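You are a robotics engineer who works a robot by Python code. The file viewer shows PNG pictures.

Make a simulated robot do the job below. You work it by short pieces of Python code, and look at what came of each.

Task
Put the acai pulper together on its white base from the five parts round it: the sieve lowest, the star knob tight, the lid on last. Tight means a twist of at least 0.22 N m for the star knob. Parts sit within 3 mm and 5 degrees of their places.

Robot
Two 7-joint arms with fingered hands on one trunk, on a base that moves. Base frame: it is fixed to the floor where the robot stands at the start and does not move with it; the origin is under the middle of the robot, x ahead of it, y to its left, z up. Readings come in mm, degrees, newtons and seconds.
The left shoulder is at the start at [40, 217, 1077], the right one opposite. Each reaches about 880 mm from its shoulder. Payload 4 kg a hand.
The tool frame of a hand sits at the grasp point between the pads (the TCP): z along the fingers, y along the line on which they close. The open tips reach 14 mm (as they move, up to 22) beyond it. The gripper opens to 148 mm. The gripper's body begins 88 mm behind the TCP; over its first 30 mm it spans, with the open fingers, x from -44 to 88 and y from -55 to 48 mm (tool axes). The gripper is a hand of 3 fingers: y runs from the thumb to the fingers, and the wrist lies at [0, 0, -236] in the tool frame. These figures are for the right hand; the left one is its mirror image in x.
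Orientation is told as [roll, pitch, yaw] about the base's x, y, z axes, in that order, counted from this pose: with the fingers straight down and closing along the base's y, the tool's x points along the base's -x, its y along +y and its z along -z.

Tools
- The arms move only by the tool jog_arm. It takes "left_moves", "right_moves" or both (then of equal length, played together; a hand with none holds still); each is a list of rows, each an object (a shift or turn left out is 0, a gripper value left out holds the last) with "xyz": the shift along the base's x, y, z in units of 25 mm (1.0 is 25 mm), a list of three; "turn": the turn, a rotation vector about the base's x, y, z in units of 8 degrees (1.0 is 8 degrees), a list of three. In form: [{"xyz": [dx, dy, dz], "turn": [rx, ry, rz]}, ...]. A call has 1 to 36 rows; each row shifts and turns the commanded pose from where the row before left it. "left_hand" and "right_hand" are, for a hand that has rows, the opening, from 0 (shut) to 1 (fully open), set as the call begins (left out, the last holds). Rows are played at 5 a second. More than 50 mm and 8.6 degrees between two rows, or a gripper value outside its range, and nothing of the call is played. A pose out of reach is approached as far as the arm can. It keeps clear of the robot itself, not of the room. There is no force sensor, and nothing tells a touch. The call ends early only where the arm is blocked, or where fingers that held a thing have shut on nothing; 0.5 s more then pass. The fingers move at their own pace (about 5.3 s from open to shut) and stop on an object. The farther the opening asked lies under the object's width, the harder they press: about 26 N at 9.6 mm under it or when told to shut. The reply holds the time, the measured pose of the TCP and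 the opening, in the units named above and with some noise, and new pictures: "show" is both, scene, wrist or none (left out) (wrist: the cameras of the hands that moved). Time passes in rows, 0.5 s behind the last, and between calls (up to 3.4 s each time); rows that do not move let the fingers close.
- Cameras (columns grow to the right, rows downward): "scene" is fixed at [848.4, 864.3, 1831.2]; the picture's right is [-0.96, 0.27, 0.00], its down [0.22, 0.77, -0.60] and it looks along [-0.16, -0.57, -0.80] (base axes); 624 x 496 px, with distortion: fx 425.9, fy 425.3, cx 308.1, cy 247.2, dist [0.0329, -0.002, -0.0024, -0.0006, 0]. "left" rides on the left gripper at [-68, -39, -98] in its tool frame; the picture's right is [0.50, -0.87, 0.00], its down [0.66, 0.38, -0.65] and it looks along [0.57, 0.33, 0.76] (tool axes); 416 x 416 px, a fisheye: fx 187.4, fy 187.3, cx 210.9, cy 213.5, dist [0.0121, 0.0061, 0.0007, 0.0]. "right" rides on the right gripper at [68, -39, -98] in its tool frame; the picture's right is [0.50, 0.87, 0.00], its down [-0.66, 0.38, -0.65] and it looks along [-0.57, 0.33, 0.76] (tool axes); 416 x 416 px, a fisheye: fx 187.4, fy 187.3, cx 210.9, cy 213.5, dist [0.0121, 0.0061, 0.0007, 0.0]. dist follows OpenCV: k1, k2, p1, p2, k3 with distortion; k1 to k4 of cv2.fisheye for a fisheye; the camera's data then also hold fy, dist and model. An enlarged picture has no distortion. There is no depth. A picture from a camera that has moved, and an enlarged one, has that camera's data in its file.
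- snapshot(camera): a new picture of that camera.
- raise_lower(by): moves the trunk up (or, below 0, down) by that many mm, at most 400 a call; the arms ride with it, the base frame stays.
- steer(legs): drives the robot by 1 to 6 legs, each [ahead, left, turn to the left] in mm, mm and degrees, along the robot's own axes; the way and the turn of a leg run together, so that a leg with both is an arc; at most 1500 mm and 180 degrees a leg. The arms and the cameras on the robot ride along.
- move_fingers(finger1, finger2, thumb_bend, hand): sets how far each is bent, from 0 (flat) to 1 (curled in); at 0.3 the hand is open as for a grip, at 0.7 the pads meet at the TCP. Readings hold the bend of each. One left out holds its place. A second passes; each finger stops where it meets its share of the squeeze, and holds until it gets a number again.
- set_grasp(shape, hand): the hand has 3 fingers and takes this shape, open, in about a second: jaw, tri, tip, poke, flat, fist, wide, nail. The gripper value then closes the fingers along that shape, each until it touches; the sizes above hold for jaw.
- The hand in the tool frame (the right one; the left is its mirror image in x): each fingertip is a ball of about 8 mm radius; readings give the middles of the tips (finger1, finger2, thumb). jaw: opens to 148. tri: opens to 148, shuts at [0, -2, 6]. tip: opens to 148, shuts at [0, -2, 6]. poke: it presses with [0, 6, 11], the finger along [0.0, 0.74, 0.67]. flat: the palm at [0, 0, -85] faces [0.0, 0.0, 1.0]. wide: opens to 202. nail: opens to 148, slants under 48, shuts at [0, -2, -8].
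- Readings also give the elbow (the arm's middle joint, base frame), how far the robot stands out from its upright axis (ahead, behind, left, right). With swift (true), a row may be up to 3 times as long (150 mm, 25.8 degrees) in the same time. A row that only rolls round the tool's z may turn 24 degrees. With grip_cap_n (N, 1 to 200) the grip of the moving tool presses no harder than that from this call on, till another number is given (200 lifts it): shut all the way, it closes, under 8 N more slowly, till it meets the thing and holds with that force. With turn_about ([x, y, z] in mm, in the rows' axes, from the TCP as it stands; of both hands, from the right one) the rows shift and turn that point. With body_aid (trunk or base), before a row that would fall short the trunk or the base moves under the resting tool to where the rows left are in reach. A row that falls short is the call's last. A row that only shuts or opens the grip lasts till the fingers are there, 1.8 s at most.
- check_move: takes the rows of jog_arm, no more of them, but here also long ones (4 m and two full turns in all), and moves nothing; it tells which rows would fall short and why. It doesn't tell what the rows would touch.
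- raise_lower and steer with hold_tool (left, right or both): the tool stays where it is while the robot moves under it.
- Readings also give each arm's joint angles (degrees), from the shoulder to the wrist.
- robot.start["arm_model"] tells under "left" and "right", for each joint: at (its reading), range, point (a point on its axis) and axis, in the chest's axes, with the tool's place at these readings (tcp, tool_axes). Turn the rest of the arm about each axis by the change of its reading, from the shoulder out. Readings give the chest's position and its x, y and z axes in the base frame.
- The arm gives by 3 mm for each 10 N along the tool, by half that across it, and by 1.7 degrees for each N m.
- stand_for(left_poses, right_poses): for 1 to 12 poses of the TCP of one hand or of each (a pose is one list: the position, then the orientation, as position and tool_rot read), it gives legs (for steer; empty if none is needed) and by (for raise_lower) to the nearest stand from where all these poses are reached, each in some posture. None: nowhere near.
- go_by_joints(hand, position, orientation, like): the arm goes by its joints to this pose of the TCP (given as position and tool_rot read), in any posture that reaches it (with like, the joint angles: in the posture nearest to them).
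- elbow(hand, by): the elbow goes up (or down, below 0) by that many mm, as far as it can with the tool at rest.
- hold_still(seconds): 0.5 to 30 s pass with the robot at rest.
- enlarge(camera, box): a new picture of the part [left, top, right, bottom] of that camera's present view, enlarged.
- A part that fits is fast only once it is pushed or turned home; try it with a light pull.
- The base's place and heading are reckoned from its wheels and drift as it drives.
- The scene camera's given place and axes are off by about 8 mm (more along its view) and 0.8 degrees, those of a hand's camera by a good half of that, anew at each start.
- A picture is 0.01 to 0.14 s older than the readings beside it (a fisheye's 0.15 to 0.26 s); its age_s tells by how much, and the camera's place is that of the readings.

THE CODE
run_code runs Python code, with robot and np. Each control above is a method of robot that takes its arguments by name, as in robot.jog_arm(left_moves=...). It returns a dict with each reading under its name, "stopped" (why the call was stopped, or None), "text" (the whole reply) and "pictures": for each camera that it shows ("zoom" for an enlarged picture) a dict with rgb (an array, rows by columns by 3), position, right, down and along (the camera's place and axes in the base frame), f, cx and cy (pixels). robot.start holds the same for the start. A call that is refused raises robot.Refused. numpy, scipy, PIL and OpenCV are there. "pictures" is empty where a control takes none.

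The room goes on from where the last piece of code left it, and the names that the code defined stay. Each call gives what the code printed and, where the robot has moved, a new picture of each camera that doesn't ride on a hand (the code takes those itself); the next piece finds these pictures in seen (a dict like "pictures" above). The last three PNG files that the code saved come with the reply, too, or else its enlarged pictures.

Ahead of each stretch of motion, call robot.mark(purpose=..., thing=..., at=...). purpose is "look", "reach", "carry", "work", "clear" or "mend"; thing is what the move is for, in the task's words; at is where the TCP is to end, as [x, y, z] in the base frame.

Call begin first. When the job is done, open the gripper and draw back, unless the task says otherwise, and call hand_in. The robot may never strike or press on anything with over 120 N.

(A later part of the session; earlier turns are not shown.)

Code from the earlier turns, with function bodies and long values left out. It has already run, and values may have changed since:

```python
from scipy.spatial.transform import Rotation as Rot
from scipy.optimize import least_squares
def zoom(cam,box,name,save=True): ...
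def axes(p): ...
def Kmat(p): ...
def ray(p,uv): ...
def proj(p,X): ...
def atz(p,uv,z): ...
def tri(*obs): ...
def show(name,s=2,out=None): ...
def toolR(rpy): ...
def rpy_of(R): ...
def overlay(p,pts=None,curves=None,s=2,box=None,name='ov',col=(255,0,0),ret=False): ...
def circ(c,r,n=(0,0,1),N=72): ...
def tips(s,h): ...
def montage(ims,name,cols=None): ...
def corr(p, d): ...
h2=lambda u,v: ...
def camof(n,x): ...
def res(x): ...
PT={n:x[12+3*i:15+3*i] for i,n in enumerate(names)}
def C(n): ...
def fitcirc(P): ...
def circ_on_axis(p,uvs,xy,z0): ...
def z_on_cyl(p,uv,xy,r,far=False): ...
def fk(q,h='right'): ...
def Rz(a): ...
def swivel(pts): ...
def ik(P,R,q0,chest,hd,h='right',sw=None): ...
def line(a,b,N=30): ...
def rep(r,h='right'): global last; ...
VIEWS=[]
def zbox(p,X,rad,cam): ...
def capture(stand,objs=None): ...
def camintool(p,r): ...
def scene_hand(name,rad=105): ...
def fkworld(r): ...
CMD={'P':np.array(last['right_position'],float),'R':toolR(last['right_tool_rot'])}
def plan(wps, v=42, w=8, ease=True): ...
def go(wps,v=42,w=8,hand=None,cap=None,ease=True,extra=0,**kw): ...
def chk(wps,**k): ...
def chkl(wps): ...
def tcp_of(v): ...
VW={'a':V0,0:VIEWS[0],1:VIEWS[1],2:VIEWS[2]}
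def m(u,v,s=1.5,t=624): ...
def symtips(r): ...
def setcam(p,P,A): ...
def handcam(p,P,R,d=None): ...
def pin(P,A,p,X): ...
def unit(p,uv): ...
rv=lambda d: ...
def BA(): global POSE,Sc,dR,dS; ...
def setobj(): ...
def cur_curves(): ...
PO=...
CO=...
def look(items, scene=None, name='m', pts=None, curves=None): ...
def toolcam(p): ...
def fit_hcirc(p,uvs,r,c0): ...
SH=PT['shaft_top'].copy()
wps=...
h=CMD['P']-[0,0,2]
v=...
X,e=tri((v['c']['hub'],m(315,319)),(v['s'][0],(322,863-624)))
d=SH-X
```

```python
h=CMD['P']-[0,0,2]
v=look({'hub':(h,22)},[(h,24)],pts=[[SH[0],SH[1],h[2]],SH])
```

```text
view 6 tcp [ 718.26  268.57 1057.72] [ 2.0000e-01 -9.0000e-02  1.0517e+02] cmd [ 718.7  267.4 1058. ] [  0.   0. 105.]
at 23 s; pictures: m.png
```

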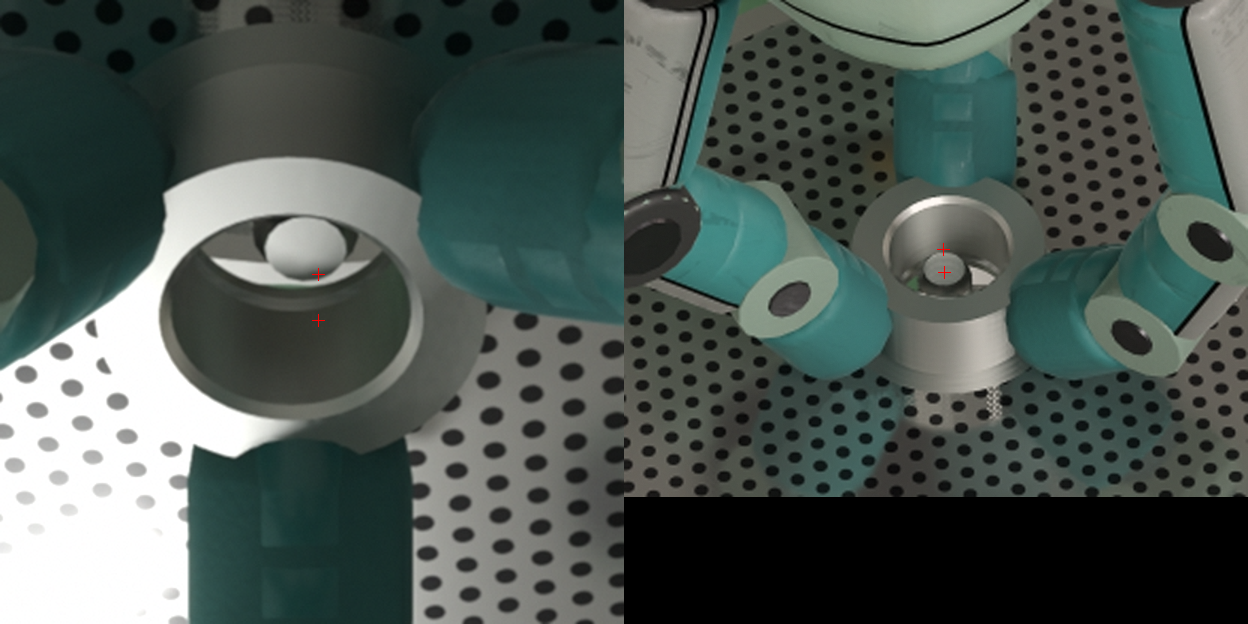

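```python
def tri(*obs):
    A=np.zeros((3,3));b=np.zeros(3)
    for p,uv in obs:
        d=ray(p,uv);M=np.eye(3)-np.outer(d,d);A+=M;b+=M@p['position']
    X=np.linalg.solve(A,b)
    return X.round(2),[round(float(np.linalg.norm(np.cross(X-p['position'],ray(p,uv)))),2) for p,uv in obs]
Xh=tri((v['c']['hub'],m(292,320)),(v['s'][0],(948.5-624,247)));Xs=tri((v['c']['hub'],m(305.5,249)),(v['s'][0],(944-624,268.5)))
print(Xh,Xs,Xs[0]-Xh[0])
print(fit_hcirc(toolcam(v['z']['hub']),[m(292,156),m(486,315),m(200,447),m(400,438),m(170,185)],14,[0,0,-2]))
```

```text
(array([ 718.38,  268.05, 1056.6 ]), [1.17, 1.17]) (array([ 718.76,  266.5 , 1049.89]), [0.99, 0.99]) [ 0.38 -1.55 -6.71]
(array([-1.41, -1.94,  0.13]), np.float64(0.05))
at 23 s; pictures: none, as the robot has not moved
```

```python
c=CMD['P']+[0.4,-1.3,0]
r=go([([c[0],c[1],1056],None),([c[0],c[1],987],None)],v=10)
```

```text
t 25.6 stopped None | P [718.3, 266.9, 986.3] rot [0.3, -0.1, 105.2] open 23.5
   q [74.9, 81.6, -66.1, 135.3, -126.5, 121.1, 29.7] elbow [670.5, -7.9, 1183.7] tips [[15.9, 8.8, 4.1], [-16.4, 9.0, 5.4], [0.3, -18.8, 4.6]] [0.65, 0.65, 0.63] base [253.2, 410.4, 32.8] [259.2, 411.2, 1192.0]
   rows 9 meas-cmd [-0.8  0.8 -0.7] [0.02 0.32 0.2 ]
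at 26 s; pictures: scene
```

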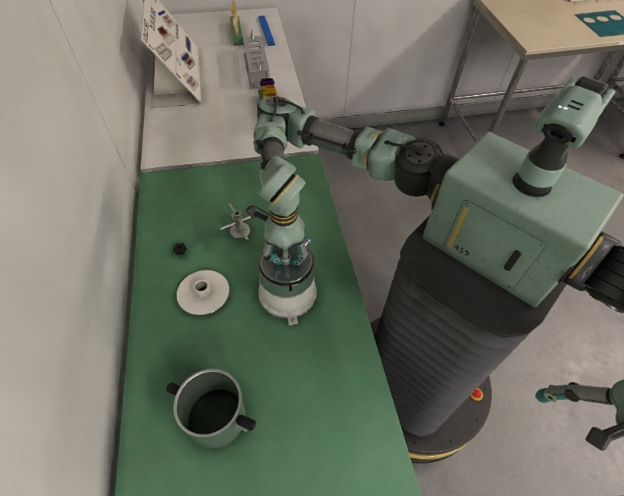

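```python
h=CMD['P']-[0,0,2]
v=look({'hub':(h,24),'sieve':(h-[0,0,15],78)},[(h,30),(h,85)])
```

```text
view 7 tcp [718.29 267.21 986.8 ] [ 2.8000e-01 -9.0000e-02  1.0517e+02] cmd [719.1 266.1 987. ] [  0.   0. 105.]
at 26 s; pictures: m.png
```

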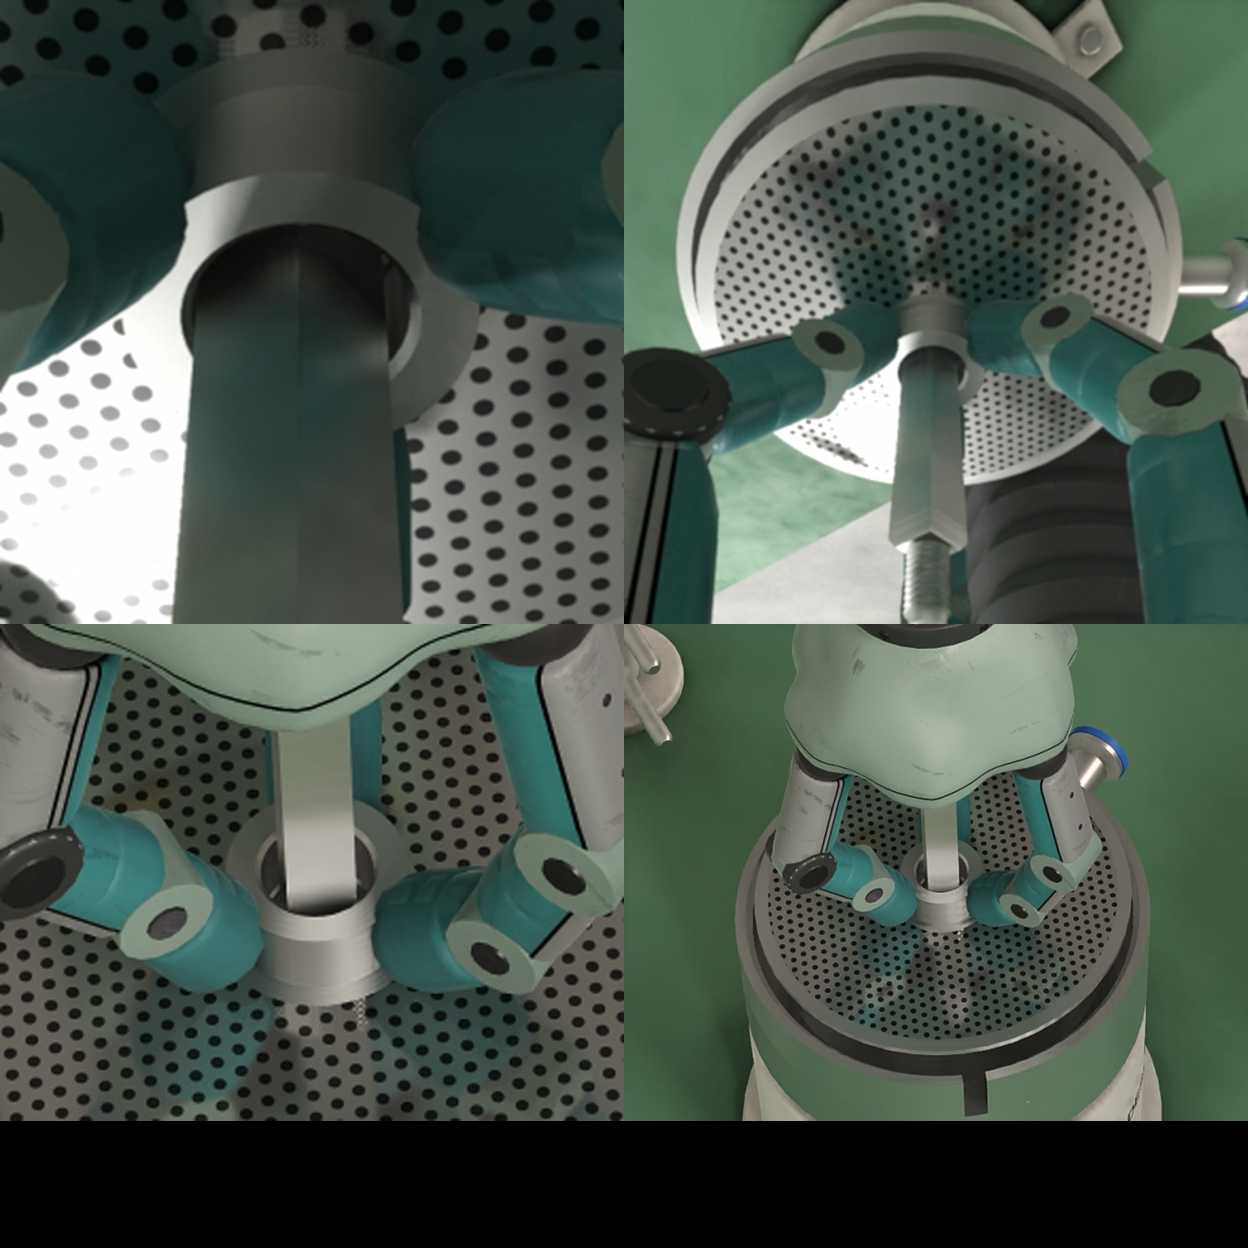

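```python
vq=look({'sq':(SH-[0,0,12],15)},[],name='sq')
c=CMD['P']+[0.2,0.8,0]
r=go([([c[0],c[1],985.5],None),([c[0],c[1],966],None)],v=4)
```

```text
view 8 tcp [718.29 267.21 986.8 ] [ 2.8000e-01 -9.0000e-02  1.0517e+02] cmd [719.1 266.1 987. ] [  0.   0. 105.]
t 27.4 stopped None | P [717.5, 267.1, 966.6] rot [0.2, -0.1, 105.2] open 23.3
   q [71.6, 81.8, -67.3, 135.5, -127.5, 116.6, 31.8] elbow [666.7, -10.4, 1178.2] tips [[15.4, 8.3, 4.8], [-15.1, 9.0, 4.9], [-0.4, -19.0, 6.1]] [0.65, 0.65, 0.63] base [253.2, 410.4, 32.8] [259.0, 411.3, 1192.0]
   rows 7 meas-cmd [-1.8  0.2  0.6] [0.04 0.22 0.2 ]
at 27 s; pictures: scene, sq.png
```

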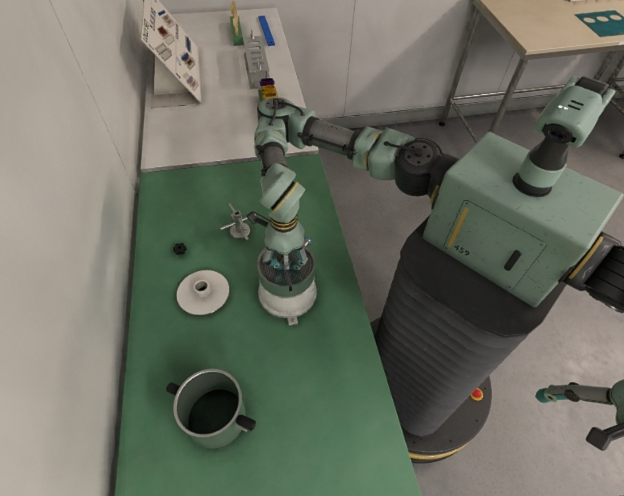

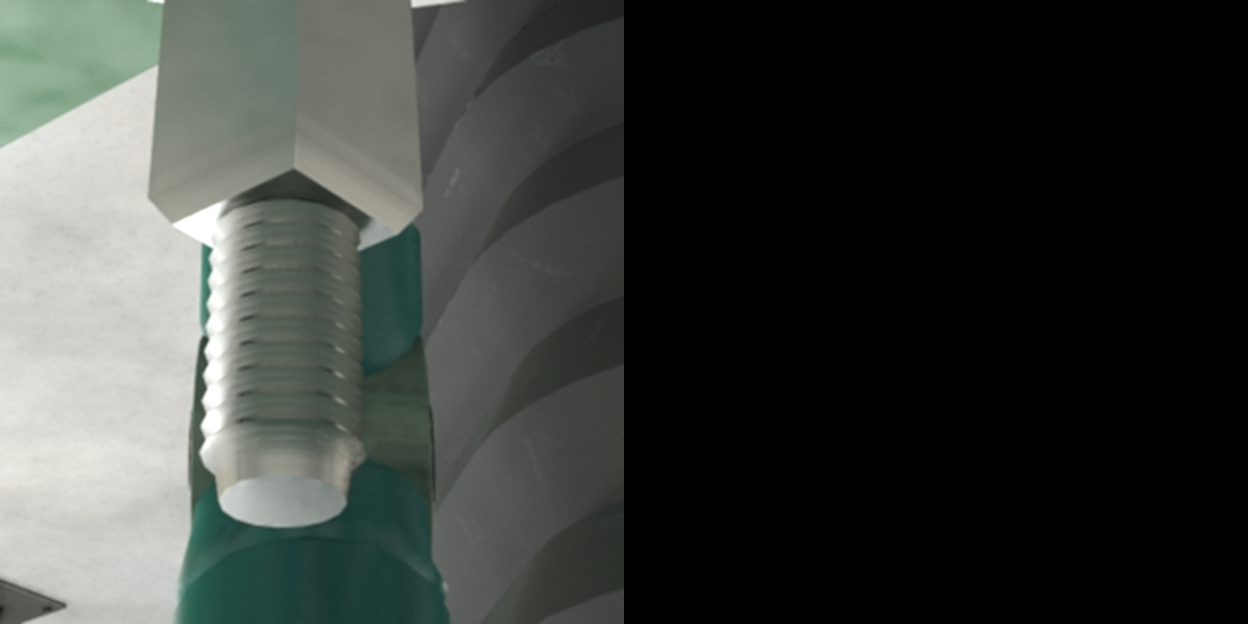

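```python
h=CMD['P']-[0,0,2]
v=look({'hub':(h,24),'sieve':(h-[0,0,15],78)},[(h,30),(h,85)])
```

```text
view 9 tcp [718.09 267.52 966.86] [  0.26  -0.11 105.2 ] cmd [719.3 266.9 966. ] [  0.   0. 105.]
at 27 s; pictures: m.png
```

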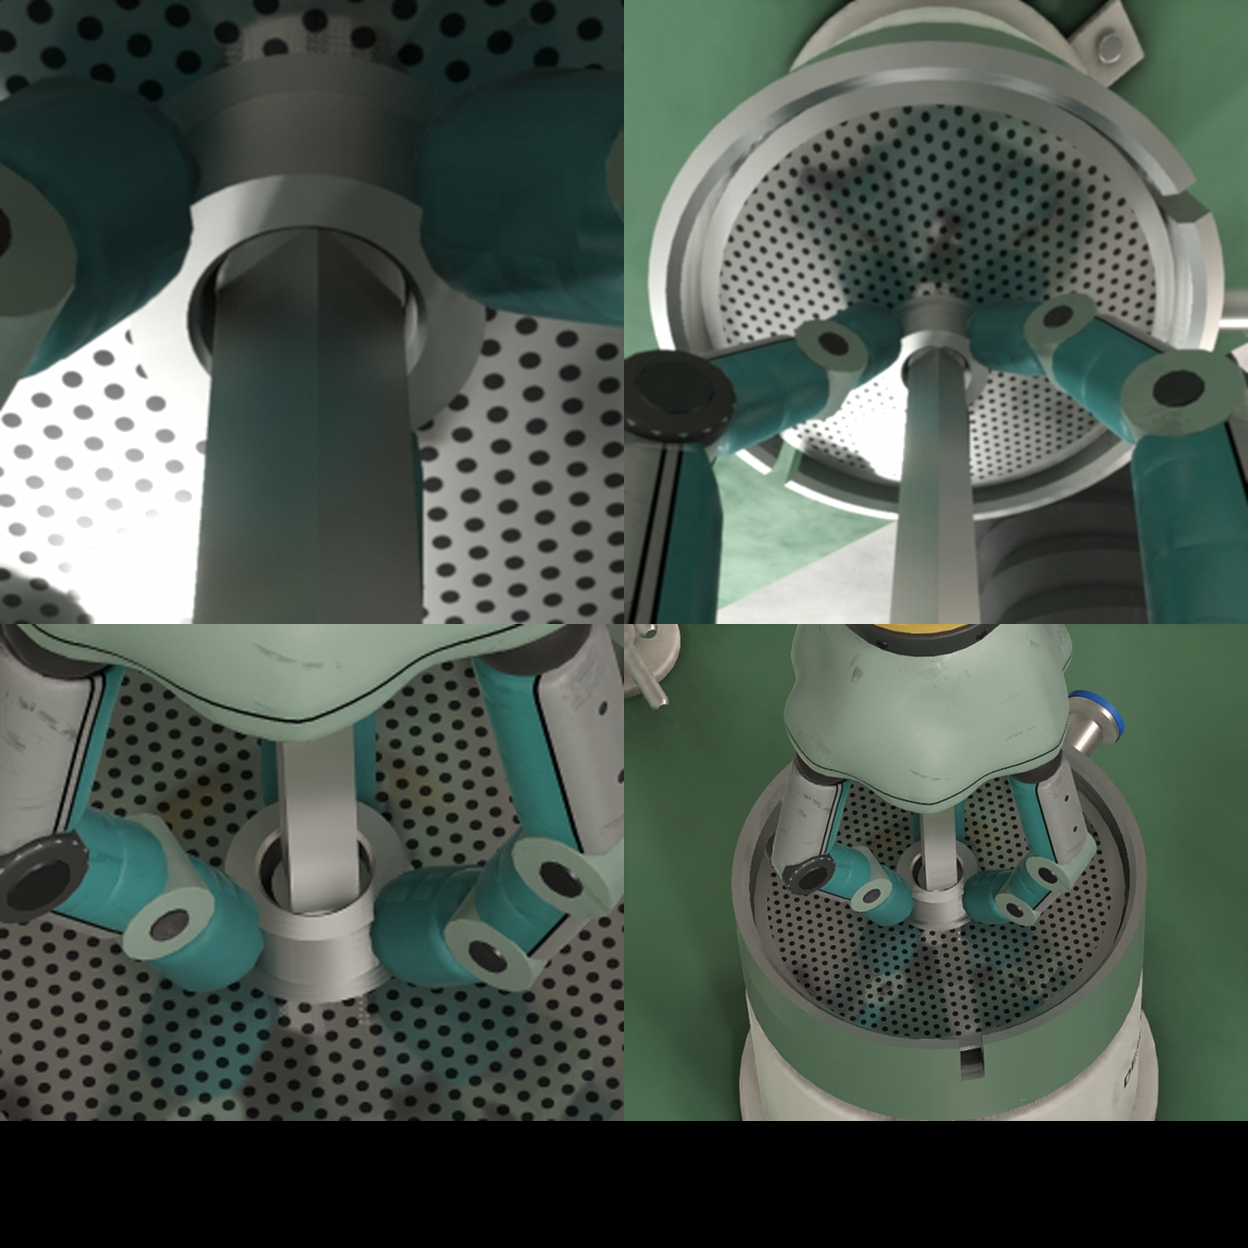

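```python
V9=v
robot.mark(purpose='clear',thing='sieve',at=[719,267,1080])
r=rep(robot.jog_arm(right_moves=[{}],right_hand=40/148))
```

```text
t 28.6 stopped None | P [717.7, 266.5, 966.7] rot [0.2, -0.1, 105.2] open 39.9
   q [71.7, 81.7, -67.2, 135.5, -127.6, 116.8, 31.8] elbow [668.0, -4.8, 1178.2] tips [[24.1, 13.3, 6.1], [-23.3, 13.6, 4.9], [-0.7, -28.3, 5.2]] [0.59, 0.6, 0.59] base [253.2, 410.4, 32.8] [259.0, 411.2, 1192.0]
at 29 s; pictures: scene
```

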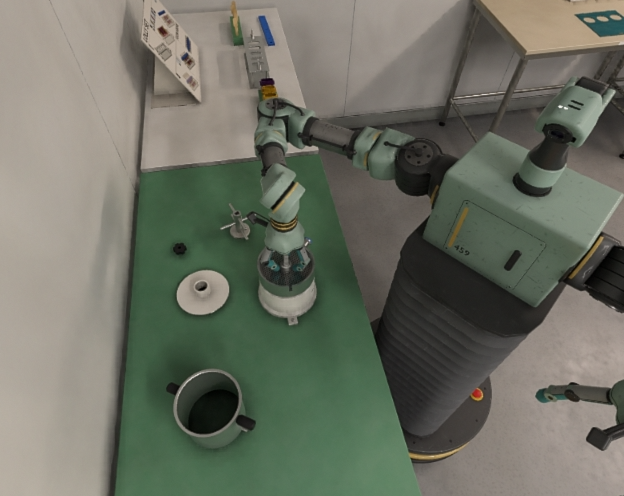

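```python
h=np.array([SH[0],SH[1],960])
v=look({'hub':(h,24),'sieve':(h,80)},[(h,30),(h,85)],curves=[circ(h,14),circ(h-[0,0,13],64.8)])
# square shaft angle
p=vq['c']['sq'];top=z_on_cyl(p,m(283,501),SH[:2],0);print('stud top',top)
for z in(1037,1038,1039):
    Q=atz(p,[m(173,224),m(294,168),m(398,235)],z);print(z,Q[:,:2].round(2).tolist(),[np.degrees(np.arctan2(*(b-a)[1::-1])).round(1) for a,b in((Q[1],Q[0]),(Q[2],Q[1]),(Q[2],Q[0]))],(Q[0]+Q[2])/2)
p=handcam(VW[2]['z']['shaft'],*POSE[2]);Q=atz(p,[m(754,359),m(833,302),m(904,365)],1037.5);print([np.degrees(np.arctan2(*(b-a)[1::-1])).round(1) for a,b in((Q[1],Q[0]),(Q[2],Q[1]),(Q[2],Q[0]))],(Q[0]+Q[2])/2)
p=V9['c']['sieve'];Q=atz(p,[m(1197,183),m(1210,212),m(785,487),m(766,475)],965);print(Q.round(1));a=(Q[0]+Q[1])/2;b=(Q[2]+Q[3])/2;print('slots',np.degrees(np.arctan2(*(b-a)[1::-1])),(a+b)/2)
p=C('s_bowl');Q=atz(p,[(260,35),(284,32),(327,405),(353,400)],965);print(Q.round(1));a=(Q[0]+Q[1])/2;b=(Q[2]+Q[3])/2;print('slots',np.degrees(np.arctan2(*(b-a)[1::-1])),(a+b)/2)
d=PT['rodT+']-PT['rodT-'];print('rod',np.degrees(np.arctan2(d[1],d[0])))
```

```text
view 10 tcp [718.2  267.48 967.15] [  0.25  -0.12 105.18] cmd [719.3 266.9 966. ] [  0.   0. 105.]
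stud top [ 719.1  268.2 1049.4]
1037 [[725.73, 269.94], [725.04, 261.64], [716.61, 262.41]] [np.float64(85.2), np.float64(-5.2), np.float64(39.5)] [ 721.1672637   266.17934527 1037.        ]
1038 [[726.86, 268.57], [726.19, 260.46], [717.95, 261.21]] [np.float64(85.2), np.float64(-5.2), np.float64(39.5)] [ 722.40691228  264.89216505 1038.        ]
1039 [[728.0, 267.2], [727.34, 259.28], [719.29, 260.01]] [np.float64(85.2), np.float64(-5.2), np.float64(39.5)] [ 723.64656085  263.60498482 1039.        ]
[np.float64(85.7), np.float64(-2.5), np.float64(41.6)] [ 718.15412854  266.63333554 1037.5       ]
[[717.6 196.1 965. ]
 [710.2 196.8 965. ]
 [720.9 338.8 965. ]
 [728.9 337.6 965. ]]
slots 85.56982648003661 [719.38955589 267.35320265 965.        ]
[[716.  195.5 965. ]
 [708.2 196.3 965. ]
 [727.7 337.4 965. ]
 [719.8 337.7 965. ]]
slots 85.28836768979683 [717.90096539 266.71539102 965.        ]
rod 105.31617282746123
at 29 s; pictures: m.png
```

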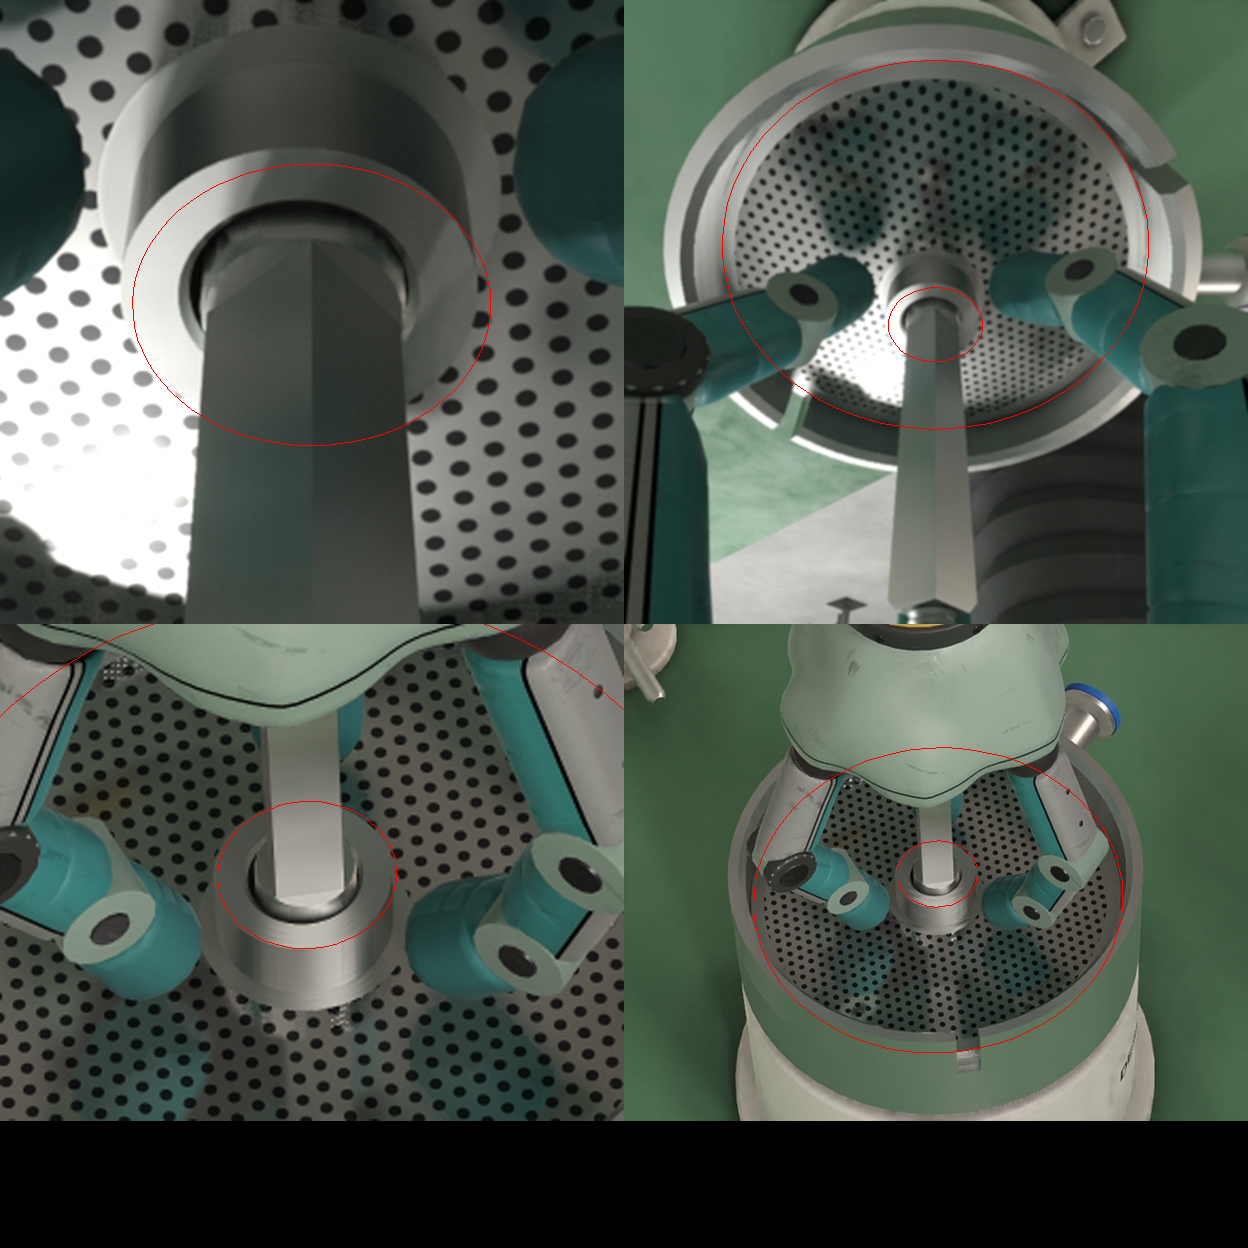

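```python
B=PT['beat_top'].copy();c=CMD['P'].copy()
wps=[([c[0],c[1],1060],None),([726,245,1088],None),([775,110,1040],None),([B[0],B[1]+5,965],None),([B[0],B[1],935],None)]
chk(wps,v=38)
robot.mark(purpose='reach',thing='beater',at=[float(B[0]),float(B[1]),906])
r=go(wps,v=38)
```

```text
every row is in reach
right fingertips at the last pose, as now bent (base frame): [[800.0, -7.0, 928.0], [787.0, 39.0, 929.0], [834.0, 26.0, 928.0]]
t 31.8 stopped None | P [805.8, 17.8, 934.0] rot [0.3, -0.1, 105.2] open 40.2
   q [88.2, 105.0, -92.4, 101.0, -122.8, 103.9, -19.1] elbow [544.9, -91.1, 1191.3] tips [[25.4, 14.2, 6.2], [-23.3, 13.6, 4.9], [-0.7, -28.3, 5.2]] [0.59, 0.6, 0.59] base [253.2, 410.3, 32.8] [257.9, 409.9, 1190.7]
   rows 13 meas-cmd [-2.3 -1.1 -1. ] [0.02 0.32 0.2 ]
at 32 s; pictures: scene
```

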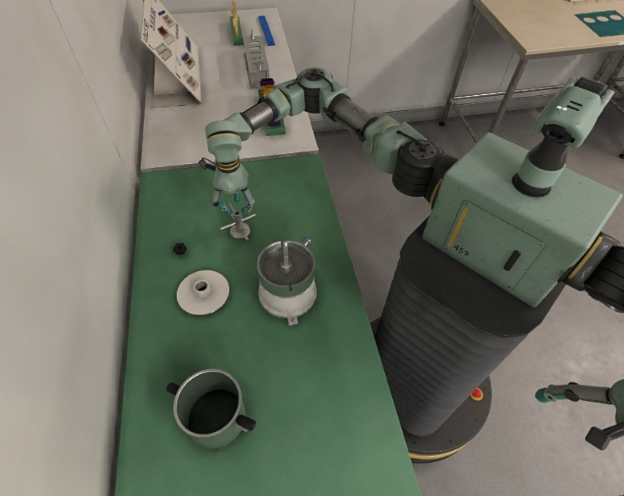

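```python
v=look({'top':(B,18),'beater':(B-[0,0,35],70),'base':(SH-[0,0,40],80)},[(B+[0,0,15],50)],pts=[PT[k] for k in PT])
```

```text
view 11 tcp [806.46  18.5  934.21] [ 3.000e-01 -1.000e-01  1.052e+02] cmd [808.09  18.92 935.  ] [  0.   0. 105.]
at 32 s; pictures: m.png
```

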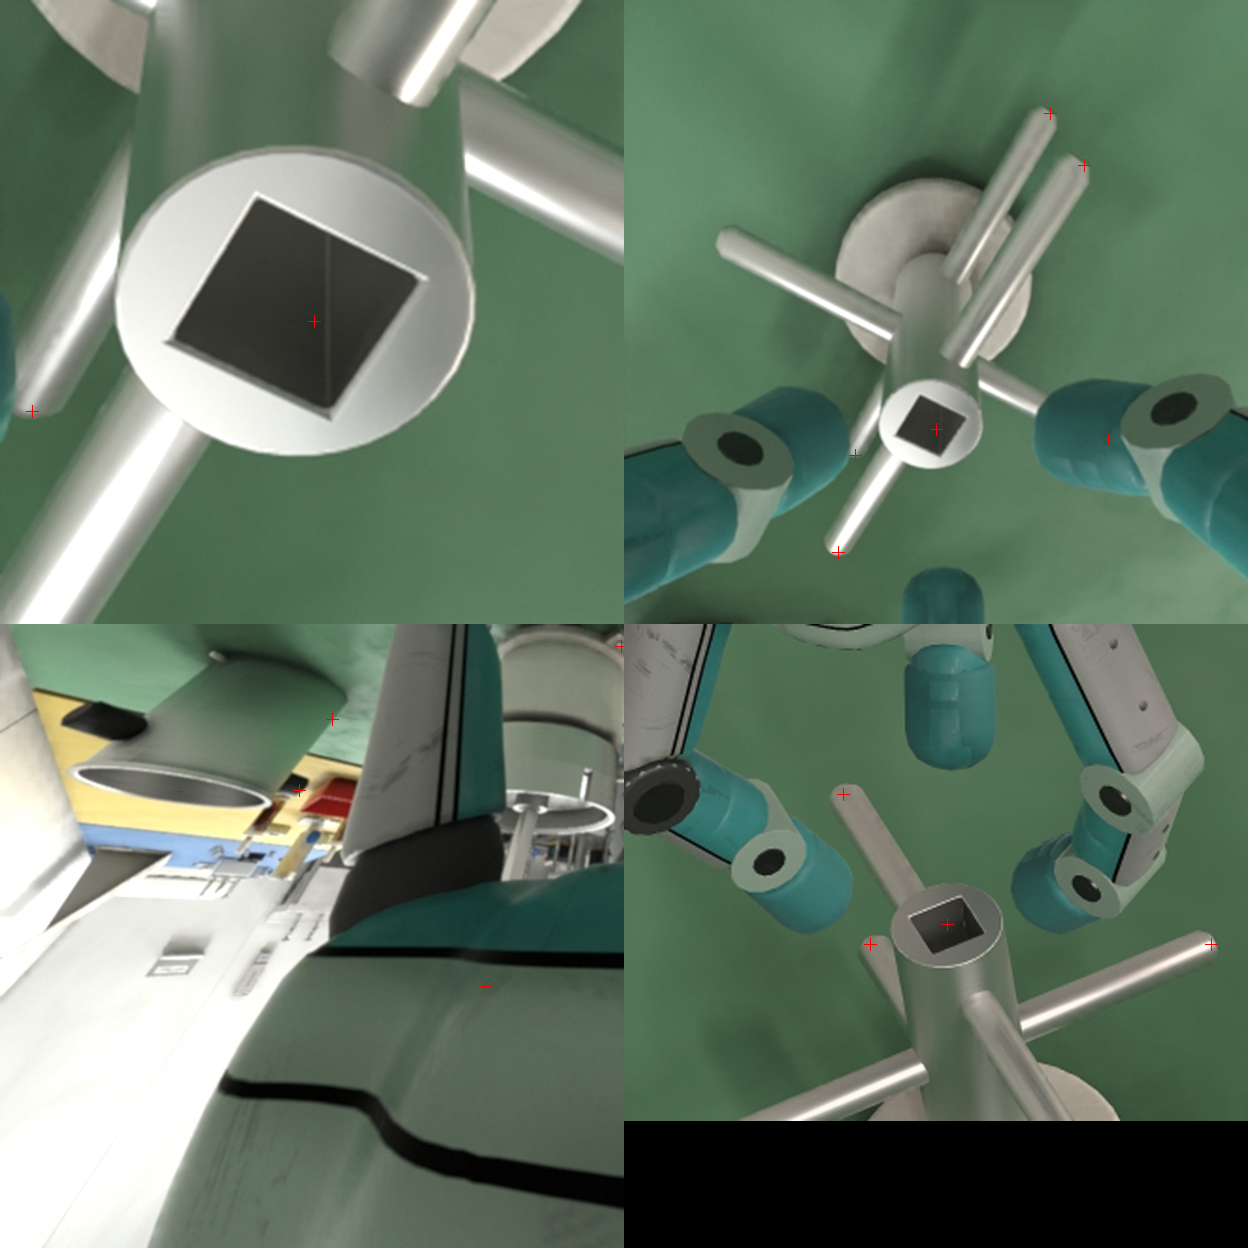

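```python
VW[11]=v
PO+=[(11,'top','beat_top',m(296,310)),(11,'beater','rodT-',m(1079,162)),(11,'beater','rodB-',m(1045,111)),(11,'beater','rodT+',m(835,552))]
VW[8]=vq;PO+=[(8,'sq','shaft_top',m(283,501))]
VW[9]=V9;CO+=[(9,'sieve','rim',[m(649,290),m(935,41),m(1225,280),m(870,511),m(1000,515)])]
VW[6]=VIEWS[6];PO+=[(6,'hub','shaft_top',m(305.5,249))]
BA()
p=handcam(v['z']['top'],*POSE[11]);B=PT['beat_top'].copy();SH=PT['shaft_top'].copy()
def sqang(Q): return [round(float(np.degrees(np.arctan2(*(Q[(i+1)%4]-Q[i])[1::-1]))%90),1) for i in range(4)],[round(float(np.linalg.norm(Q[(i+1)%4]-Q[i])),2) for i in range(4)]
print(sqang(atz(p,[m(256,190),m(430,278),m(332,421),m(163,342)],B[2])),sqang(atz(p,[m(258,197),m(420,281),m(329,411),m(174,337)],B[2]-.4)))
print(circ_on_axis(p,[m(116,302),m(296,149),m(475,298),m(296,456)],B[:2],903),POSE[11][0],CMD['P'])
```

```text
big pr [ 0.   0.   0.3  0.1 -0.1  0.1 -0.   0.1 -0.2 -0.1  0.1  0.   0.2  0.3
 -0.2  0.   0.2 -0.2  3.3 -0.2 -4.7 -0.2 -0.3  0.1  0.4  0.5 -0.   0.2
  0.  -0.2 -0.5 -0.6  0.  -0.1  0.1 -0.  -0.9 -0.8  0.1  0.2 -0.2 -0.
 -0.2  0.1  1.5  0.3  0.2 -0.  -0.8  0.6  0.8  0.   0.  -0. ]
  big (9, 'sieve', 'rim') [ 0.5 -0.9 -0.1 -2.6  0.3]
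cost 44.6 dS [14.1  -3.94 -3.08  0.49  0.29 -0.74] dR [ 1.17 -3.85  1.43 -0.59 -0.43  0.09] [0.45 0.46 0.58 0.08 0.1  0.09] odo [ 1.43  1.66  0.43 -0.63  1.15  0.13]
sieve_top [ 792.2 -169.3  837.2] [0.6 0.6 0.8]
beat_top [808.7  19.  903.4] [0.5 0.5 0.7]
rodT- [823.4 -35.  890.2] [0.7 0.7 1.1]
rodT+ [793.6  73.8 890.3] [0.7 0.7 0.9]
rodB- [824.1 -34.8 842.4] [0.7 0.7 1.1]
rodB+ [793.7  73.3 842.8] [0.8 0.8 1.1]
rodM- [754.1   4.  865.3] [0.7 0.8 0.9]
knob [989.2  53.3 841.6] [0.6 0.6 0.8]
lid_top [941.8 213.8 861. ] [0.6 0.6 0.9]
shaft_top [ 718.8  267.2 1049.9] [0.4 0.4 0.6]
blue [640.9 189.1 932.6] [0.9 1.  1.1]
drum_top [951.4 548.2 935.8] [0.8 0.7 1.4]
peg- [890.2 597.1 828.5] [1.1 0.9 1.6]
handle- [870.1 611.7 907.2] [1.  0.9 1.4]
bolt [711.4 177.  831.7] [0.9 0.9 1.7]
{'rim': [964.1, 71.9], 'boss': [943.4, 16.0], 'drum': [935.8, 69.4], 'lidD': [833.1, 70.0], 'sieveD': [824.3, 64.9], 'hub': [837.5, 14.0]}
([14.9, 15.4, 15.3, 15.3], [12.27, 12.36, 12.29, 12.44]) ([14.2, 14.7, 14.8, 15.8], [11.56, 11.32, 11.33, 11.44])
(array([903.4,  11.2]), np.float64(0.1)) [806.24610922  18.26490043 934.21334703] [808.0884798   18.91744771 935.        ]
at 32 s; pictures: none, as the robot has not moved
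```

```python
c=CMD['P']+[2.2,0.7,0]
r=go([([c[0],c[1],906.2],None)],v=14)
r=rep(robot.jog_arm(right_moves=[{}],right_hand=0.0))
```

```text
t 32.9 stopped None | P [809.3, 19.8, 905.4] rot [0.3, -0.1, 105.2] open 40.2
   q [87.8, 103.8, -97.5, 99.9, -120.4, 96.6, -15.6] elbow [555.0, -89.6, 1187.1] tips [[25.4, 14.2, 6.2], [-23.3, 13.6, 4.9], [-0.7, -28.3, 5.2]] [0.59, 0.6, 0.59] base [253.2, 410.4, 32.8] [258.0, 409.8, 1190.7]
   rows 4 meas-cmd [-1.   0.2 -0.8] [0.02 0.32 0.2 ]
t 35.3 stopped None | P [809.3, 19.7, 905.1] rot [0.4, 0.1, 105.3] open 19.4
   q [87.8, 103.7, -97.4, 99.8, -120.4, 96.8, -15.6] elbow [554.2, -85.4, 1190.8] tips [[12.7, 9.3, 4.8], [-15.7, 8.8, 5.5], [0.3, -14.6, 5.4]] [0.66, 0.66, 0.65] base [253.2, 410.4, 32.8] [257.9, 409.5, 1190.7]
at 35 s; pictures: scene
```

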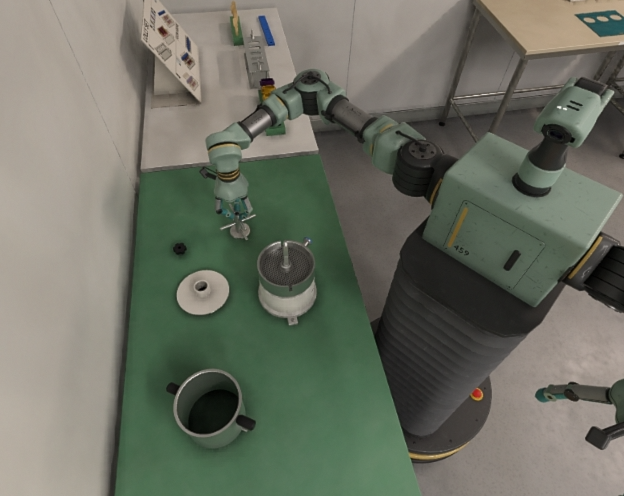

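```python
v=look({'top':(B,20),'beater':(B-[0,0,35],70)},[(B-[0,0,25],70)],pts=[PT[k] for k in PT])
```

```text
view 12 tcp [810.06  19.78 904.72] [4.4000e-01 5.0000e-02 1.0523e+02] cmd [810.29  19.62 906.2 ] [  0.   0. 105.]
at 35 s; pictures: m.png
```

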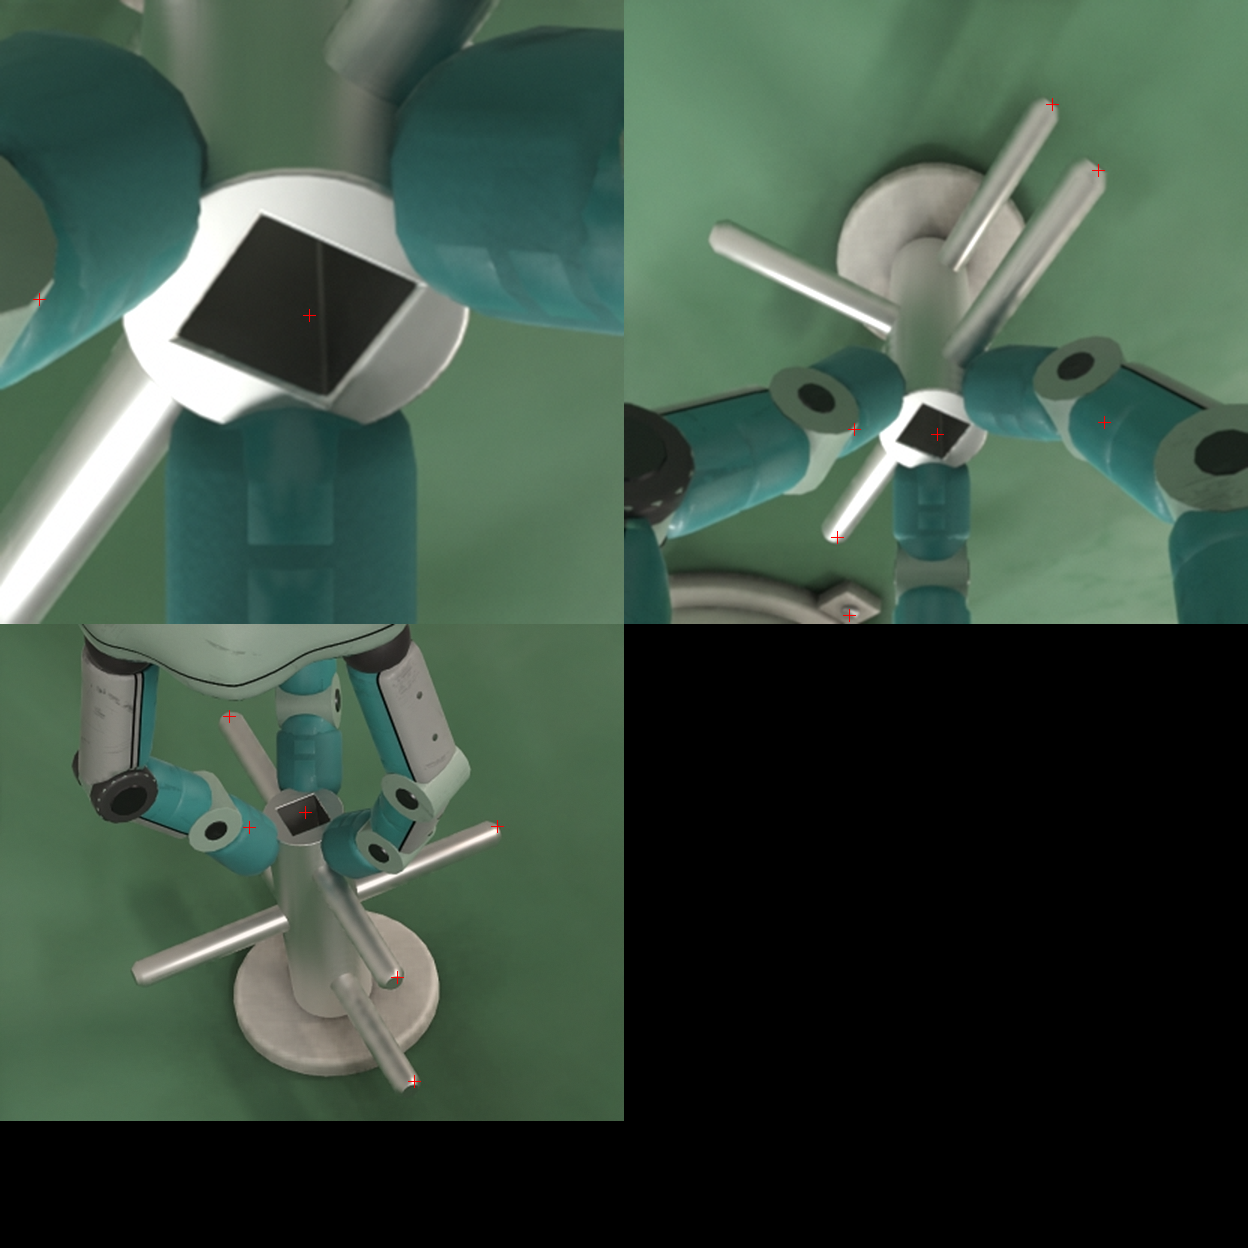

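```python
V12=v
robot.mark(purpose='carry',thing='beater',at=[float(SH[0]),float(SH[1]),1039])
c=CMD['P'].copy()
r=go([([c[0]-.7,c[1]-.4,985],None)],v=13)
```

```text
t 37.3 stopped None | P [809.5, 19.2, 984.5] rot [0.3, -0.2, 105.2] open 19.6
   q [87.8, 104.5, -83.0, 100.3, -127.4, 116.4, -25.4] elbow [548.1, -84.0, 1200.6] tips [[12.7, 9.3, 4.8], [-13.0, 8.5, 4.8], [0.3, -14.6, 5.4]] [0.66, 0.66, 0.65] base [253.2, 410.4, 32.8] [259.2, 410.5, 1192.3]
   rows 8 meas-cmd [-0.1 -0.  -0.5] [0.11 0.34 0.2 ]
at 37 s; pictures: scene
```

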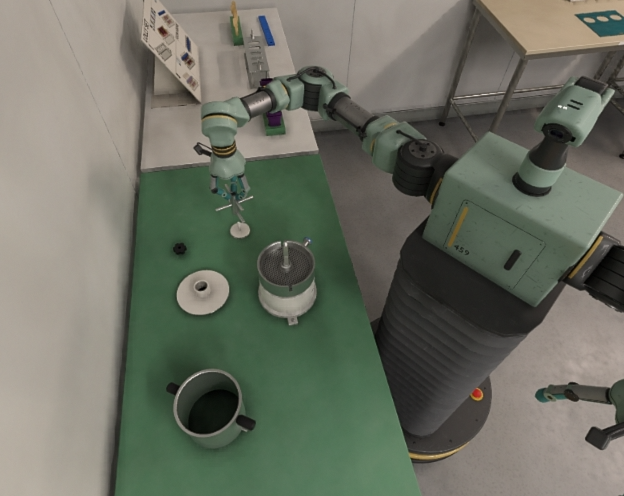

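```python
h=CMD['P']-[0,0,2]
v=look({'top':(h,20),'beater':(h-[0,0,35],70)},[(h-[0,0,70],100)])
```

```text
view 13 tcp [809.25  19.24 984.56] [  0.24  -0.13 105.2 ] cmd [809.59  19.22 985.  ] [  0.   0. 105.]
at 37 s; pictures: m.png
```

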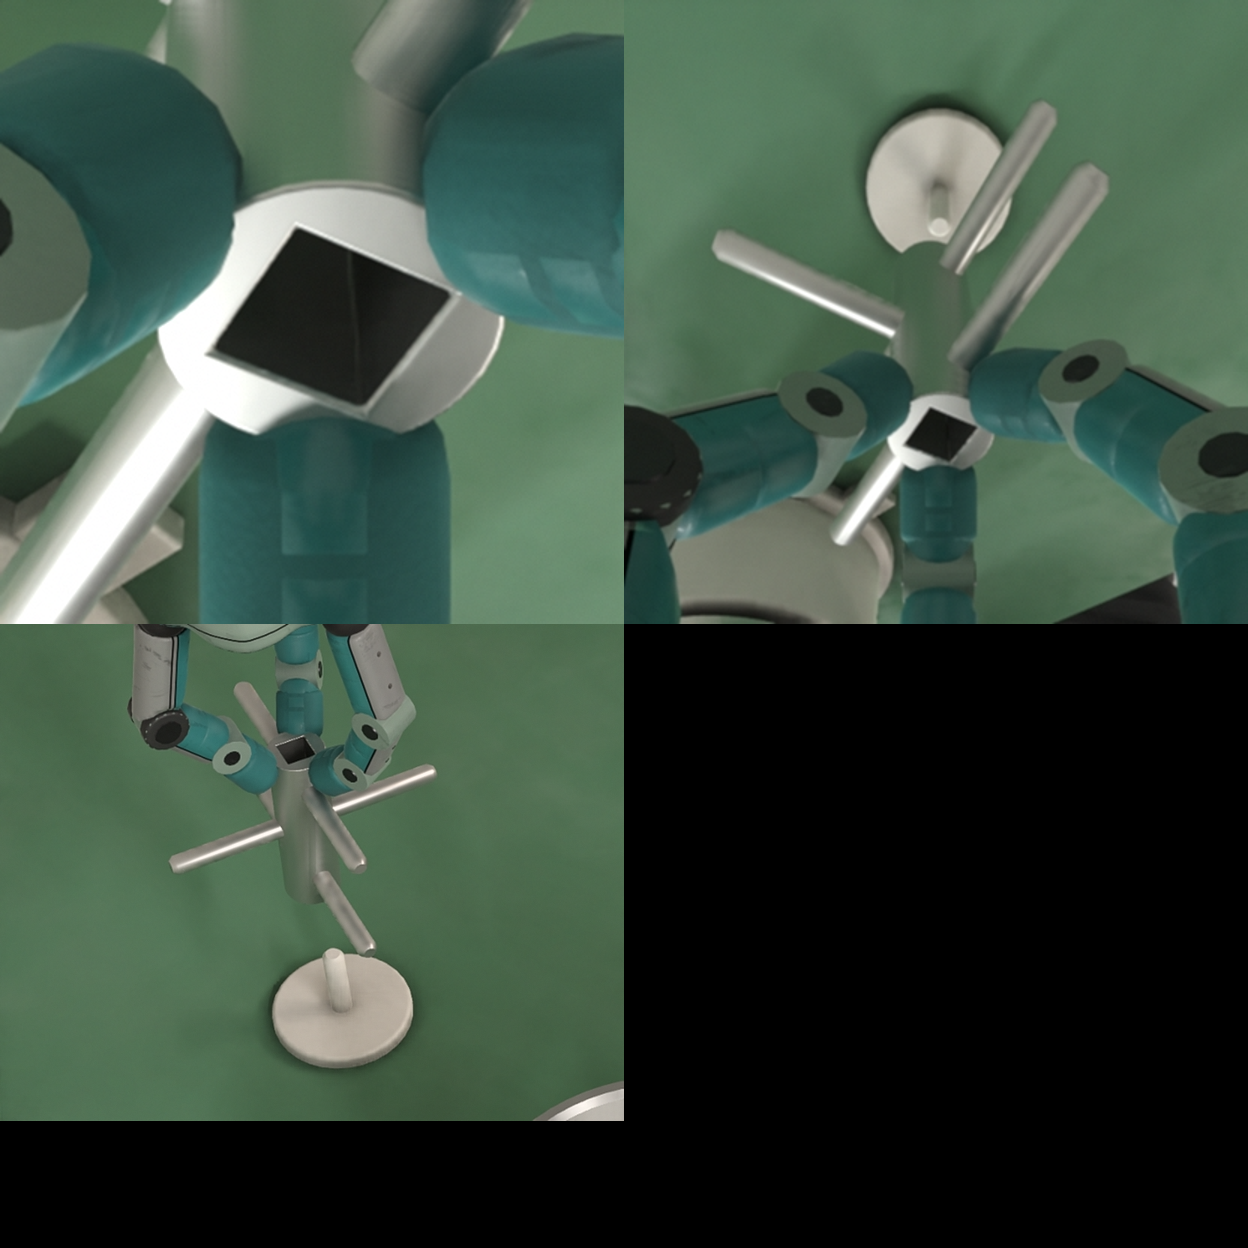

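```python
# beater model: origin top centre, y along the top rod
BM={'T-':[0,-56.4,-13.2],'T+':[0,56.4,-13.2],'B-':[0,-56.4,-60.8],'B+':[0,56.4,-60.8],'M+':[56.4,0,-37.3],'M-':[-56.4,0,-37.3],'c0':[6.17,-6.17,0],'c1':[-6.17,-6.17,0],'c2':[-6.17,6.17,0],'c3':[6.17,6.17,0],'top':[0,0,0]}
def fitpose(M,obs,x0):
    def f(x):
        R=Rot.from_euler('xyz',[x[3],x[4],0],degrees=True).as_matrix()@Rz(x[5]);r=[]
        for p,k,uv,sg in obs:
            X=x[:3]+R@M[k];r.append(np.cross(X-p['position'],ray(p,uv))/sg)
        return np.concatenate(r)
    s=least_squares(f,x0);return s.x.round(2),np.abs(s.fun).max().round(1)
def bobs(v,top,rods,sc):
    return [(v['c']['top'],f'c{i}',m(*u),.1) for i,u in enumerate(top)]+[(v['c']['beater'],k,m(*u),.4) for k,u in rods.items()]+[(v['s'][0],k,(u[0]%624,u[1]%624),.6) for k,u in sc.items()]
o12=bobs(V12,[(260,209),(428,284),(332,406),(166,343)],{'T-':(1096,167),'B-':(1048,102),'M+':(714,230),'T+':(832,536)},{'T-':(228,717),'M-':(496,828),'M+':(135,975),'T+':(395,980),'B+':(409,1086),'top':(303,814)})
o13=bobs(v,[(295,220),(463,292),(366,416),(202,355)],{'T-':(1099,171),'B-':(1047,104),'M+':(716,240),'T+':(840,539)},{'T-':(241,685),'M-':(434,771),'M+':(171,865),'T+':(361,867),'B+':(369,950),'top':(297,751)})
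for vv,o in((V12,o12),(v,o13)):
    x_,e=fitpose(BM,o,np.r_[vv['P'],0,0,15]);print(x_,e,x_[:3]-vv['P'])
    x_,e=fitpose(BM,o[:8],np.r_[vv['P'],0,0,15]);print(' hand only',x_,e,x_[:3]-vv['P'])
wps=[([790,70,1085],[0,0,99]),([745,185,1140],[0,0,90]),([SH[0]+.3,SH[1],1138],[0,0,85.2])]
chk(wps+[([SH[0],SH[1],1037],None)],v=32)
```

```text
[ 8.0938e+02  1.9470e+01  9.0337e+02  3.6000e-01 -6.2000e-01  1.5090e+01] 2.2 [-0.68472815 -0.30514763 -1.34915884]
 hand only [ 8.0969e+02  1.9160e+01  9.0389e+02  5.0000e-01 -7.5000e-01  1.4990e+01] 1.8 [-0.37472815 -0.61514763 -0.82915884]
[808.55  18.67 983.44   1.37  -2.37  15.19] 1.3 [-0.69829164 -0.56687245 -1.1216583 ]
 hand only [808.72  18.5  983.72   1.52  -2.26  15.21] 1.1 [-0.52829164 -0.73687245 -0.8416583 ]
every row is in reach
right fingertips at the last pose, as now bent (base frame): [[707.0, 255.0, 1031.0], [710.0, 282.0, 1031.0], [732.0, 266.0, 1031.0]]
at 37 s; pictures: scene
```

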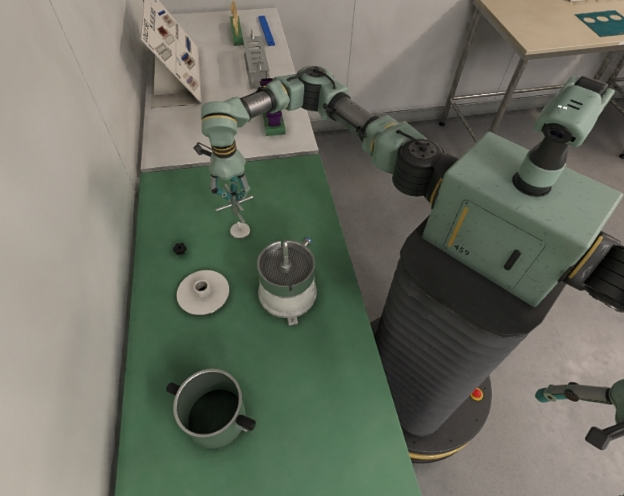

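```python
def objR(x): return Rot.from_euler('xyz',[x[3],x[4],0],degrees=True).as_matrix()@Rz(x[5])
def want(x,Pd,yaw):
    dRm=Rz(yaw)@objR(x).T;P=np.array(Pd)+dRm@(CMD['P']-x[:3]);E=rpy_of(dRm@CMD['R']);E[2]+=360*round((CMD['E'][2]+yaw-x[5]-E[2])/360);return P,E
x_,e=fitpose(BM,o13,np.r_[v['P'],0,0,15])
P,E=want(x_,[SH[0],SH[1],SH[2]+75+8],-4.7);print(P,E)
wps=[([790,70,1085],[E[0]*.3,E[1]*.3,99]),([745,185,1138],[E[0]*.8,E[1]*.8,90]),(P,E)]
chk(wps+[(P-[0,0,98],None)],v=32)
```

```text
[ 719.9994553   267.38640048 1134.36762942] [ 2.64362644  0.71015953 85.09804655]
every row is in reach
right fingertips at the last pose, as now bent (base frame): [[708.0, 255.0, 1031.0], [711.0, 282.0, 1031.0], [733.0, 266.0, 1030.0]]
at 37 s; pictures: scene
```

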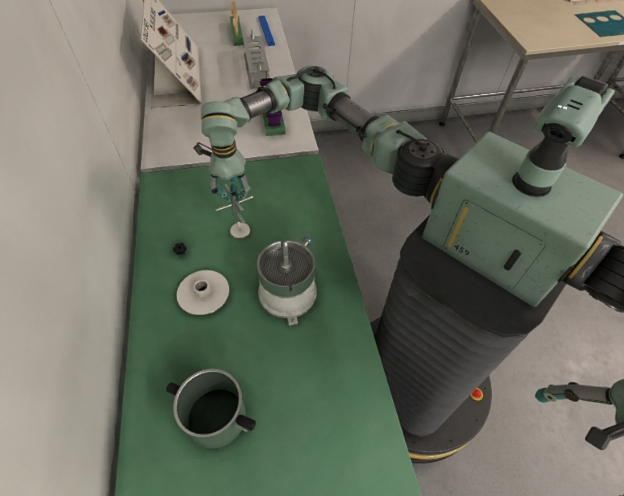

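```python
V13=v
r=go(wps,v=32)
```

```text
t 41.6 stopped None | P [719.8, 266.6, 1134.9] rot [2.6, 0.8, 85.2] open 19.3
   q [-21.8, 109.4, 46.4, 123.2, -102.5, 123.5, 41.5] elbow [649.5, 4.3, 1319.2] tips [[14.3, 8.0, 4.9], [-13.0, 8.5, 4.8], [0.3, -14.6, 5.4]] [0.66, 0.66, 0.65] base [253.2, 410.4, 32.8] [259.3, 412.2, 1192.8]
   rows 12 meas-cmd [-0.2 -0.8  0.5] [-0.09 -0.04  0.1 ]
at 42 s; pictures: scene
```

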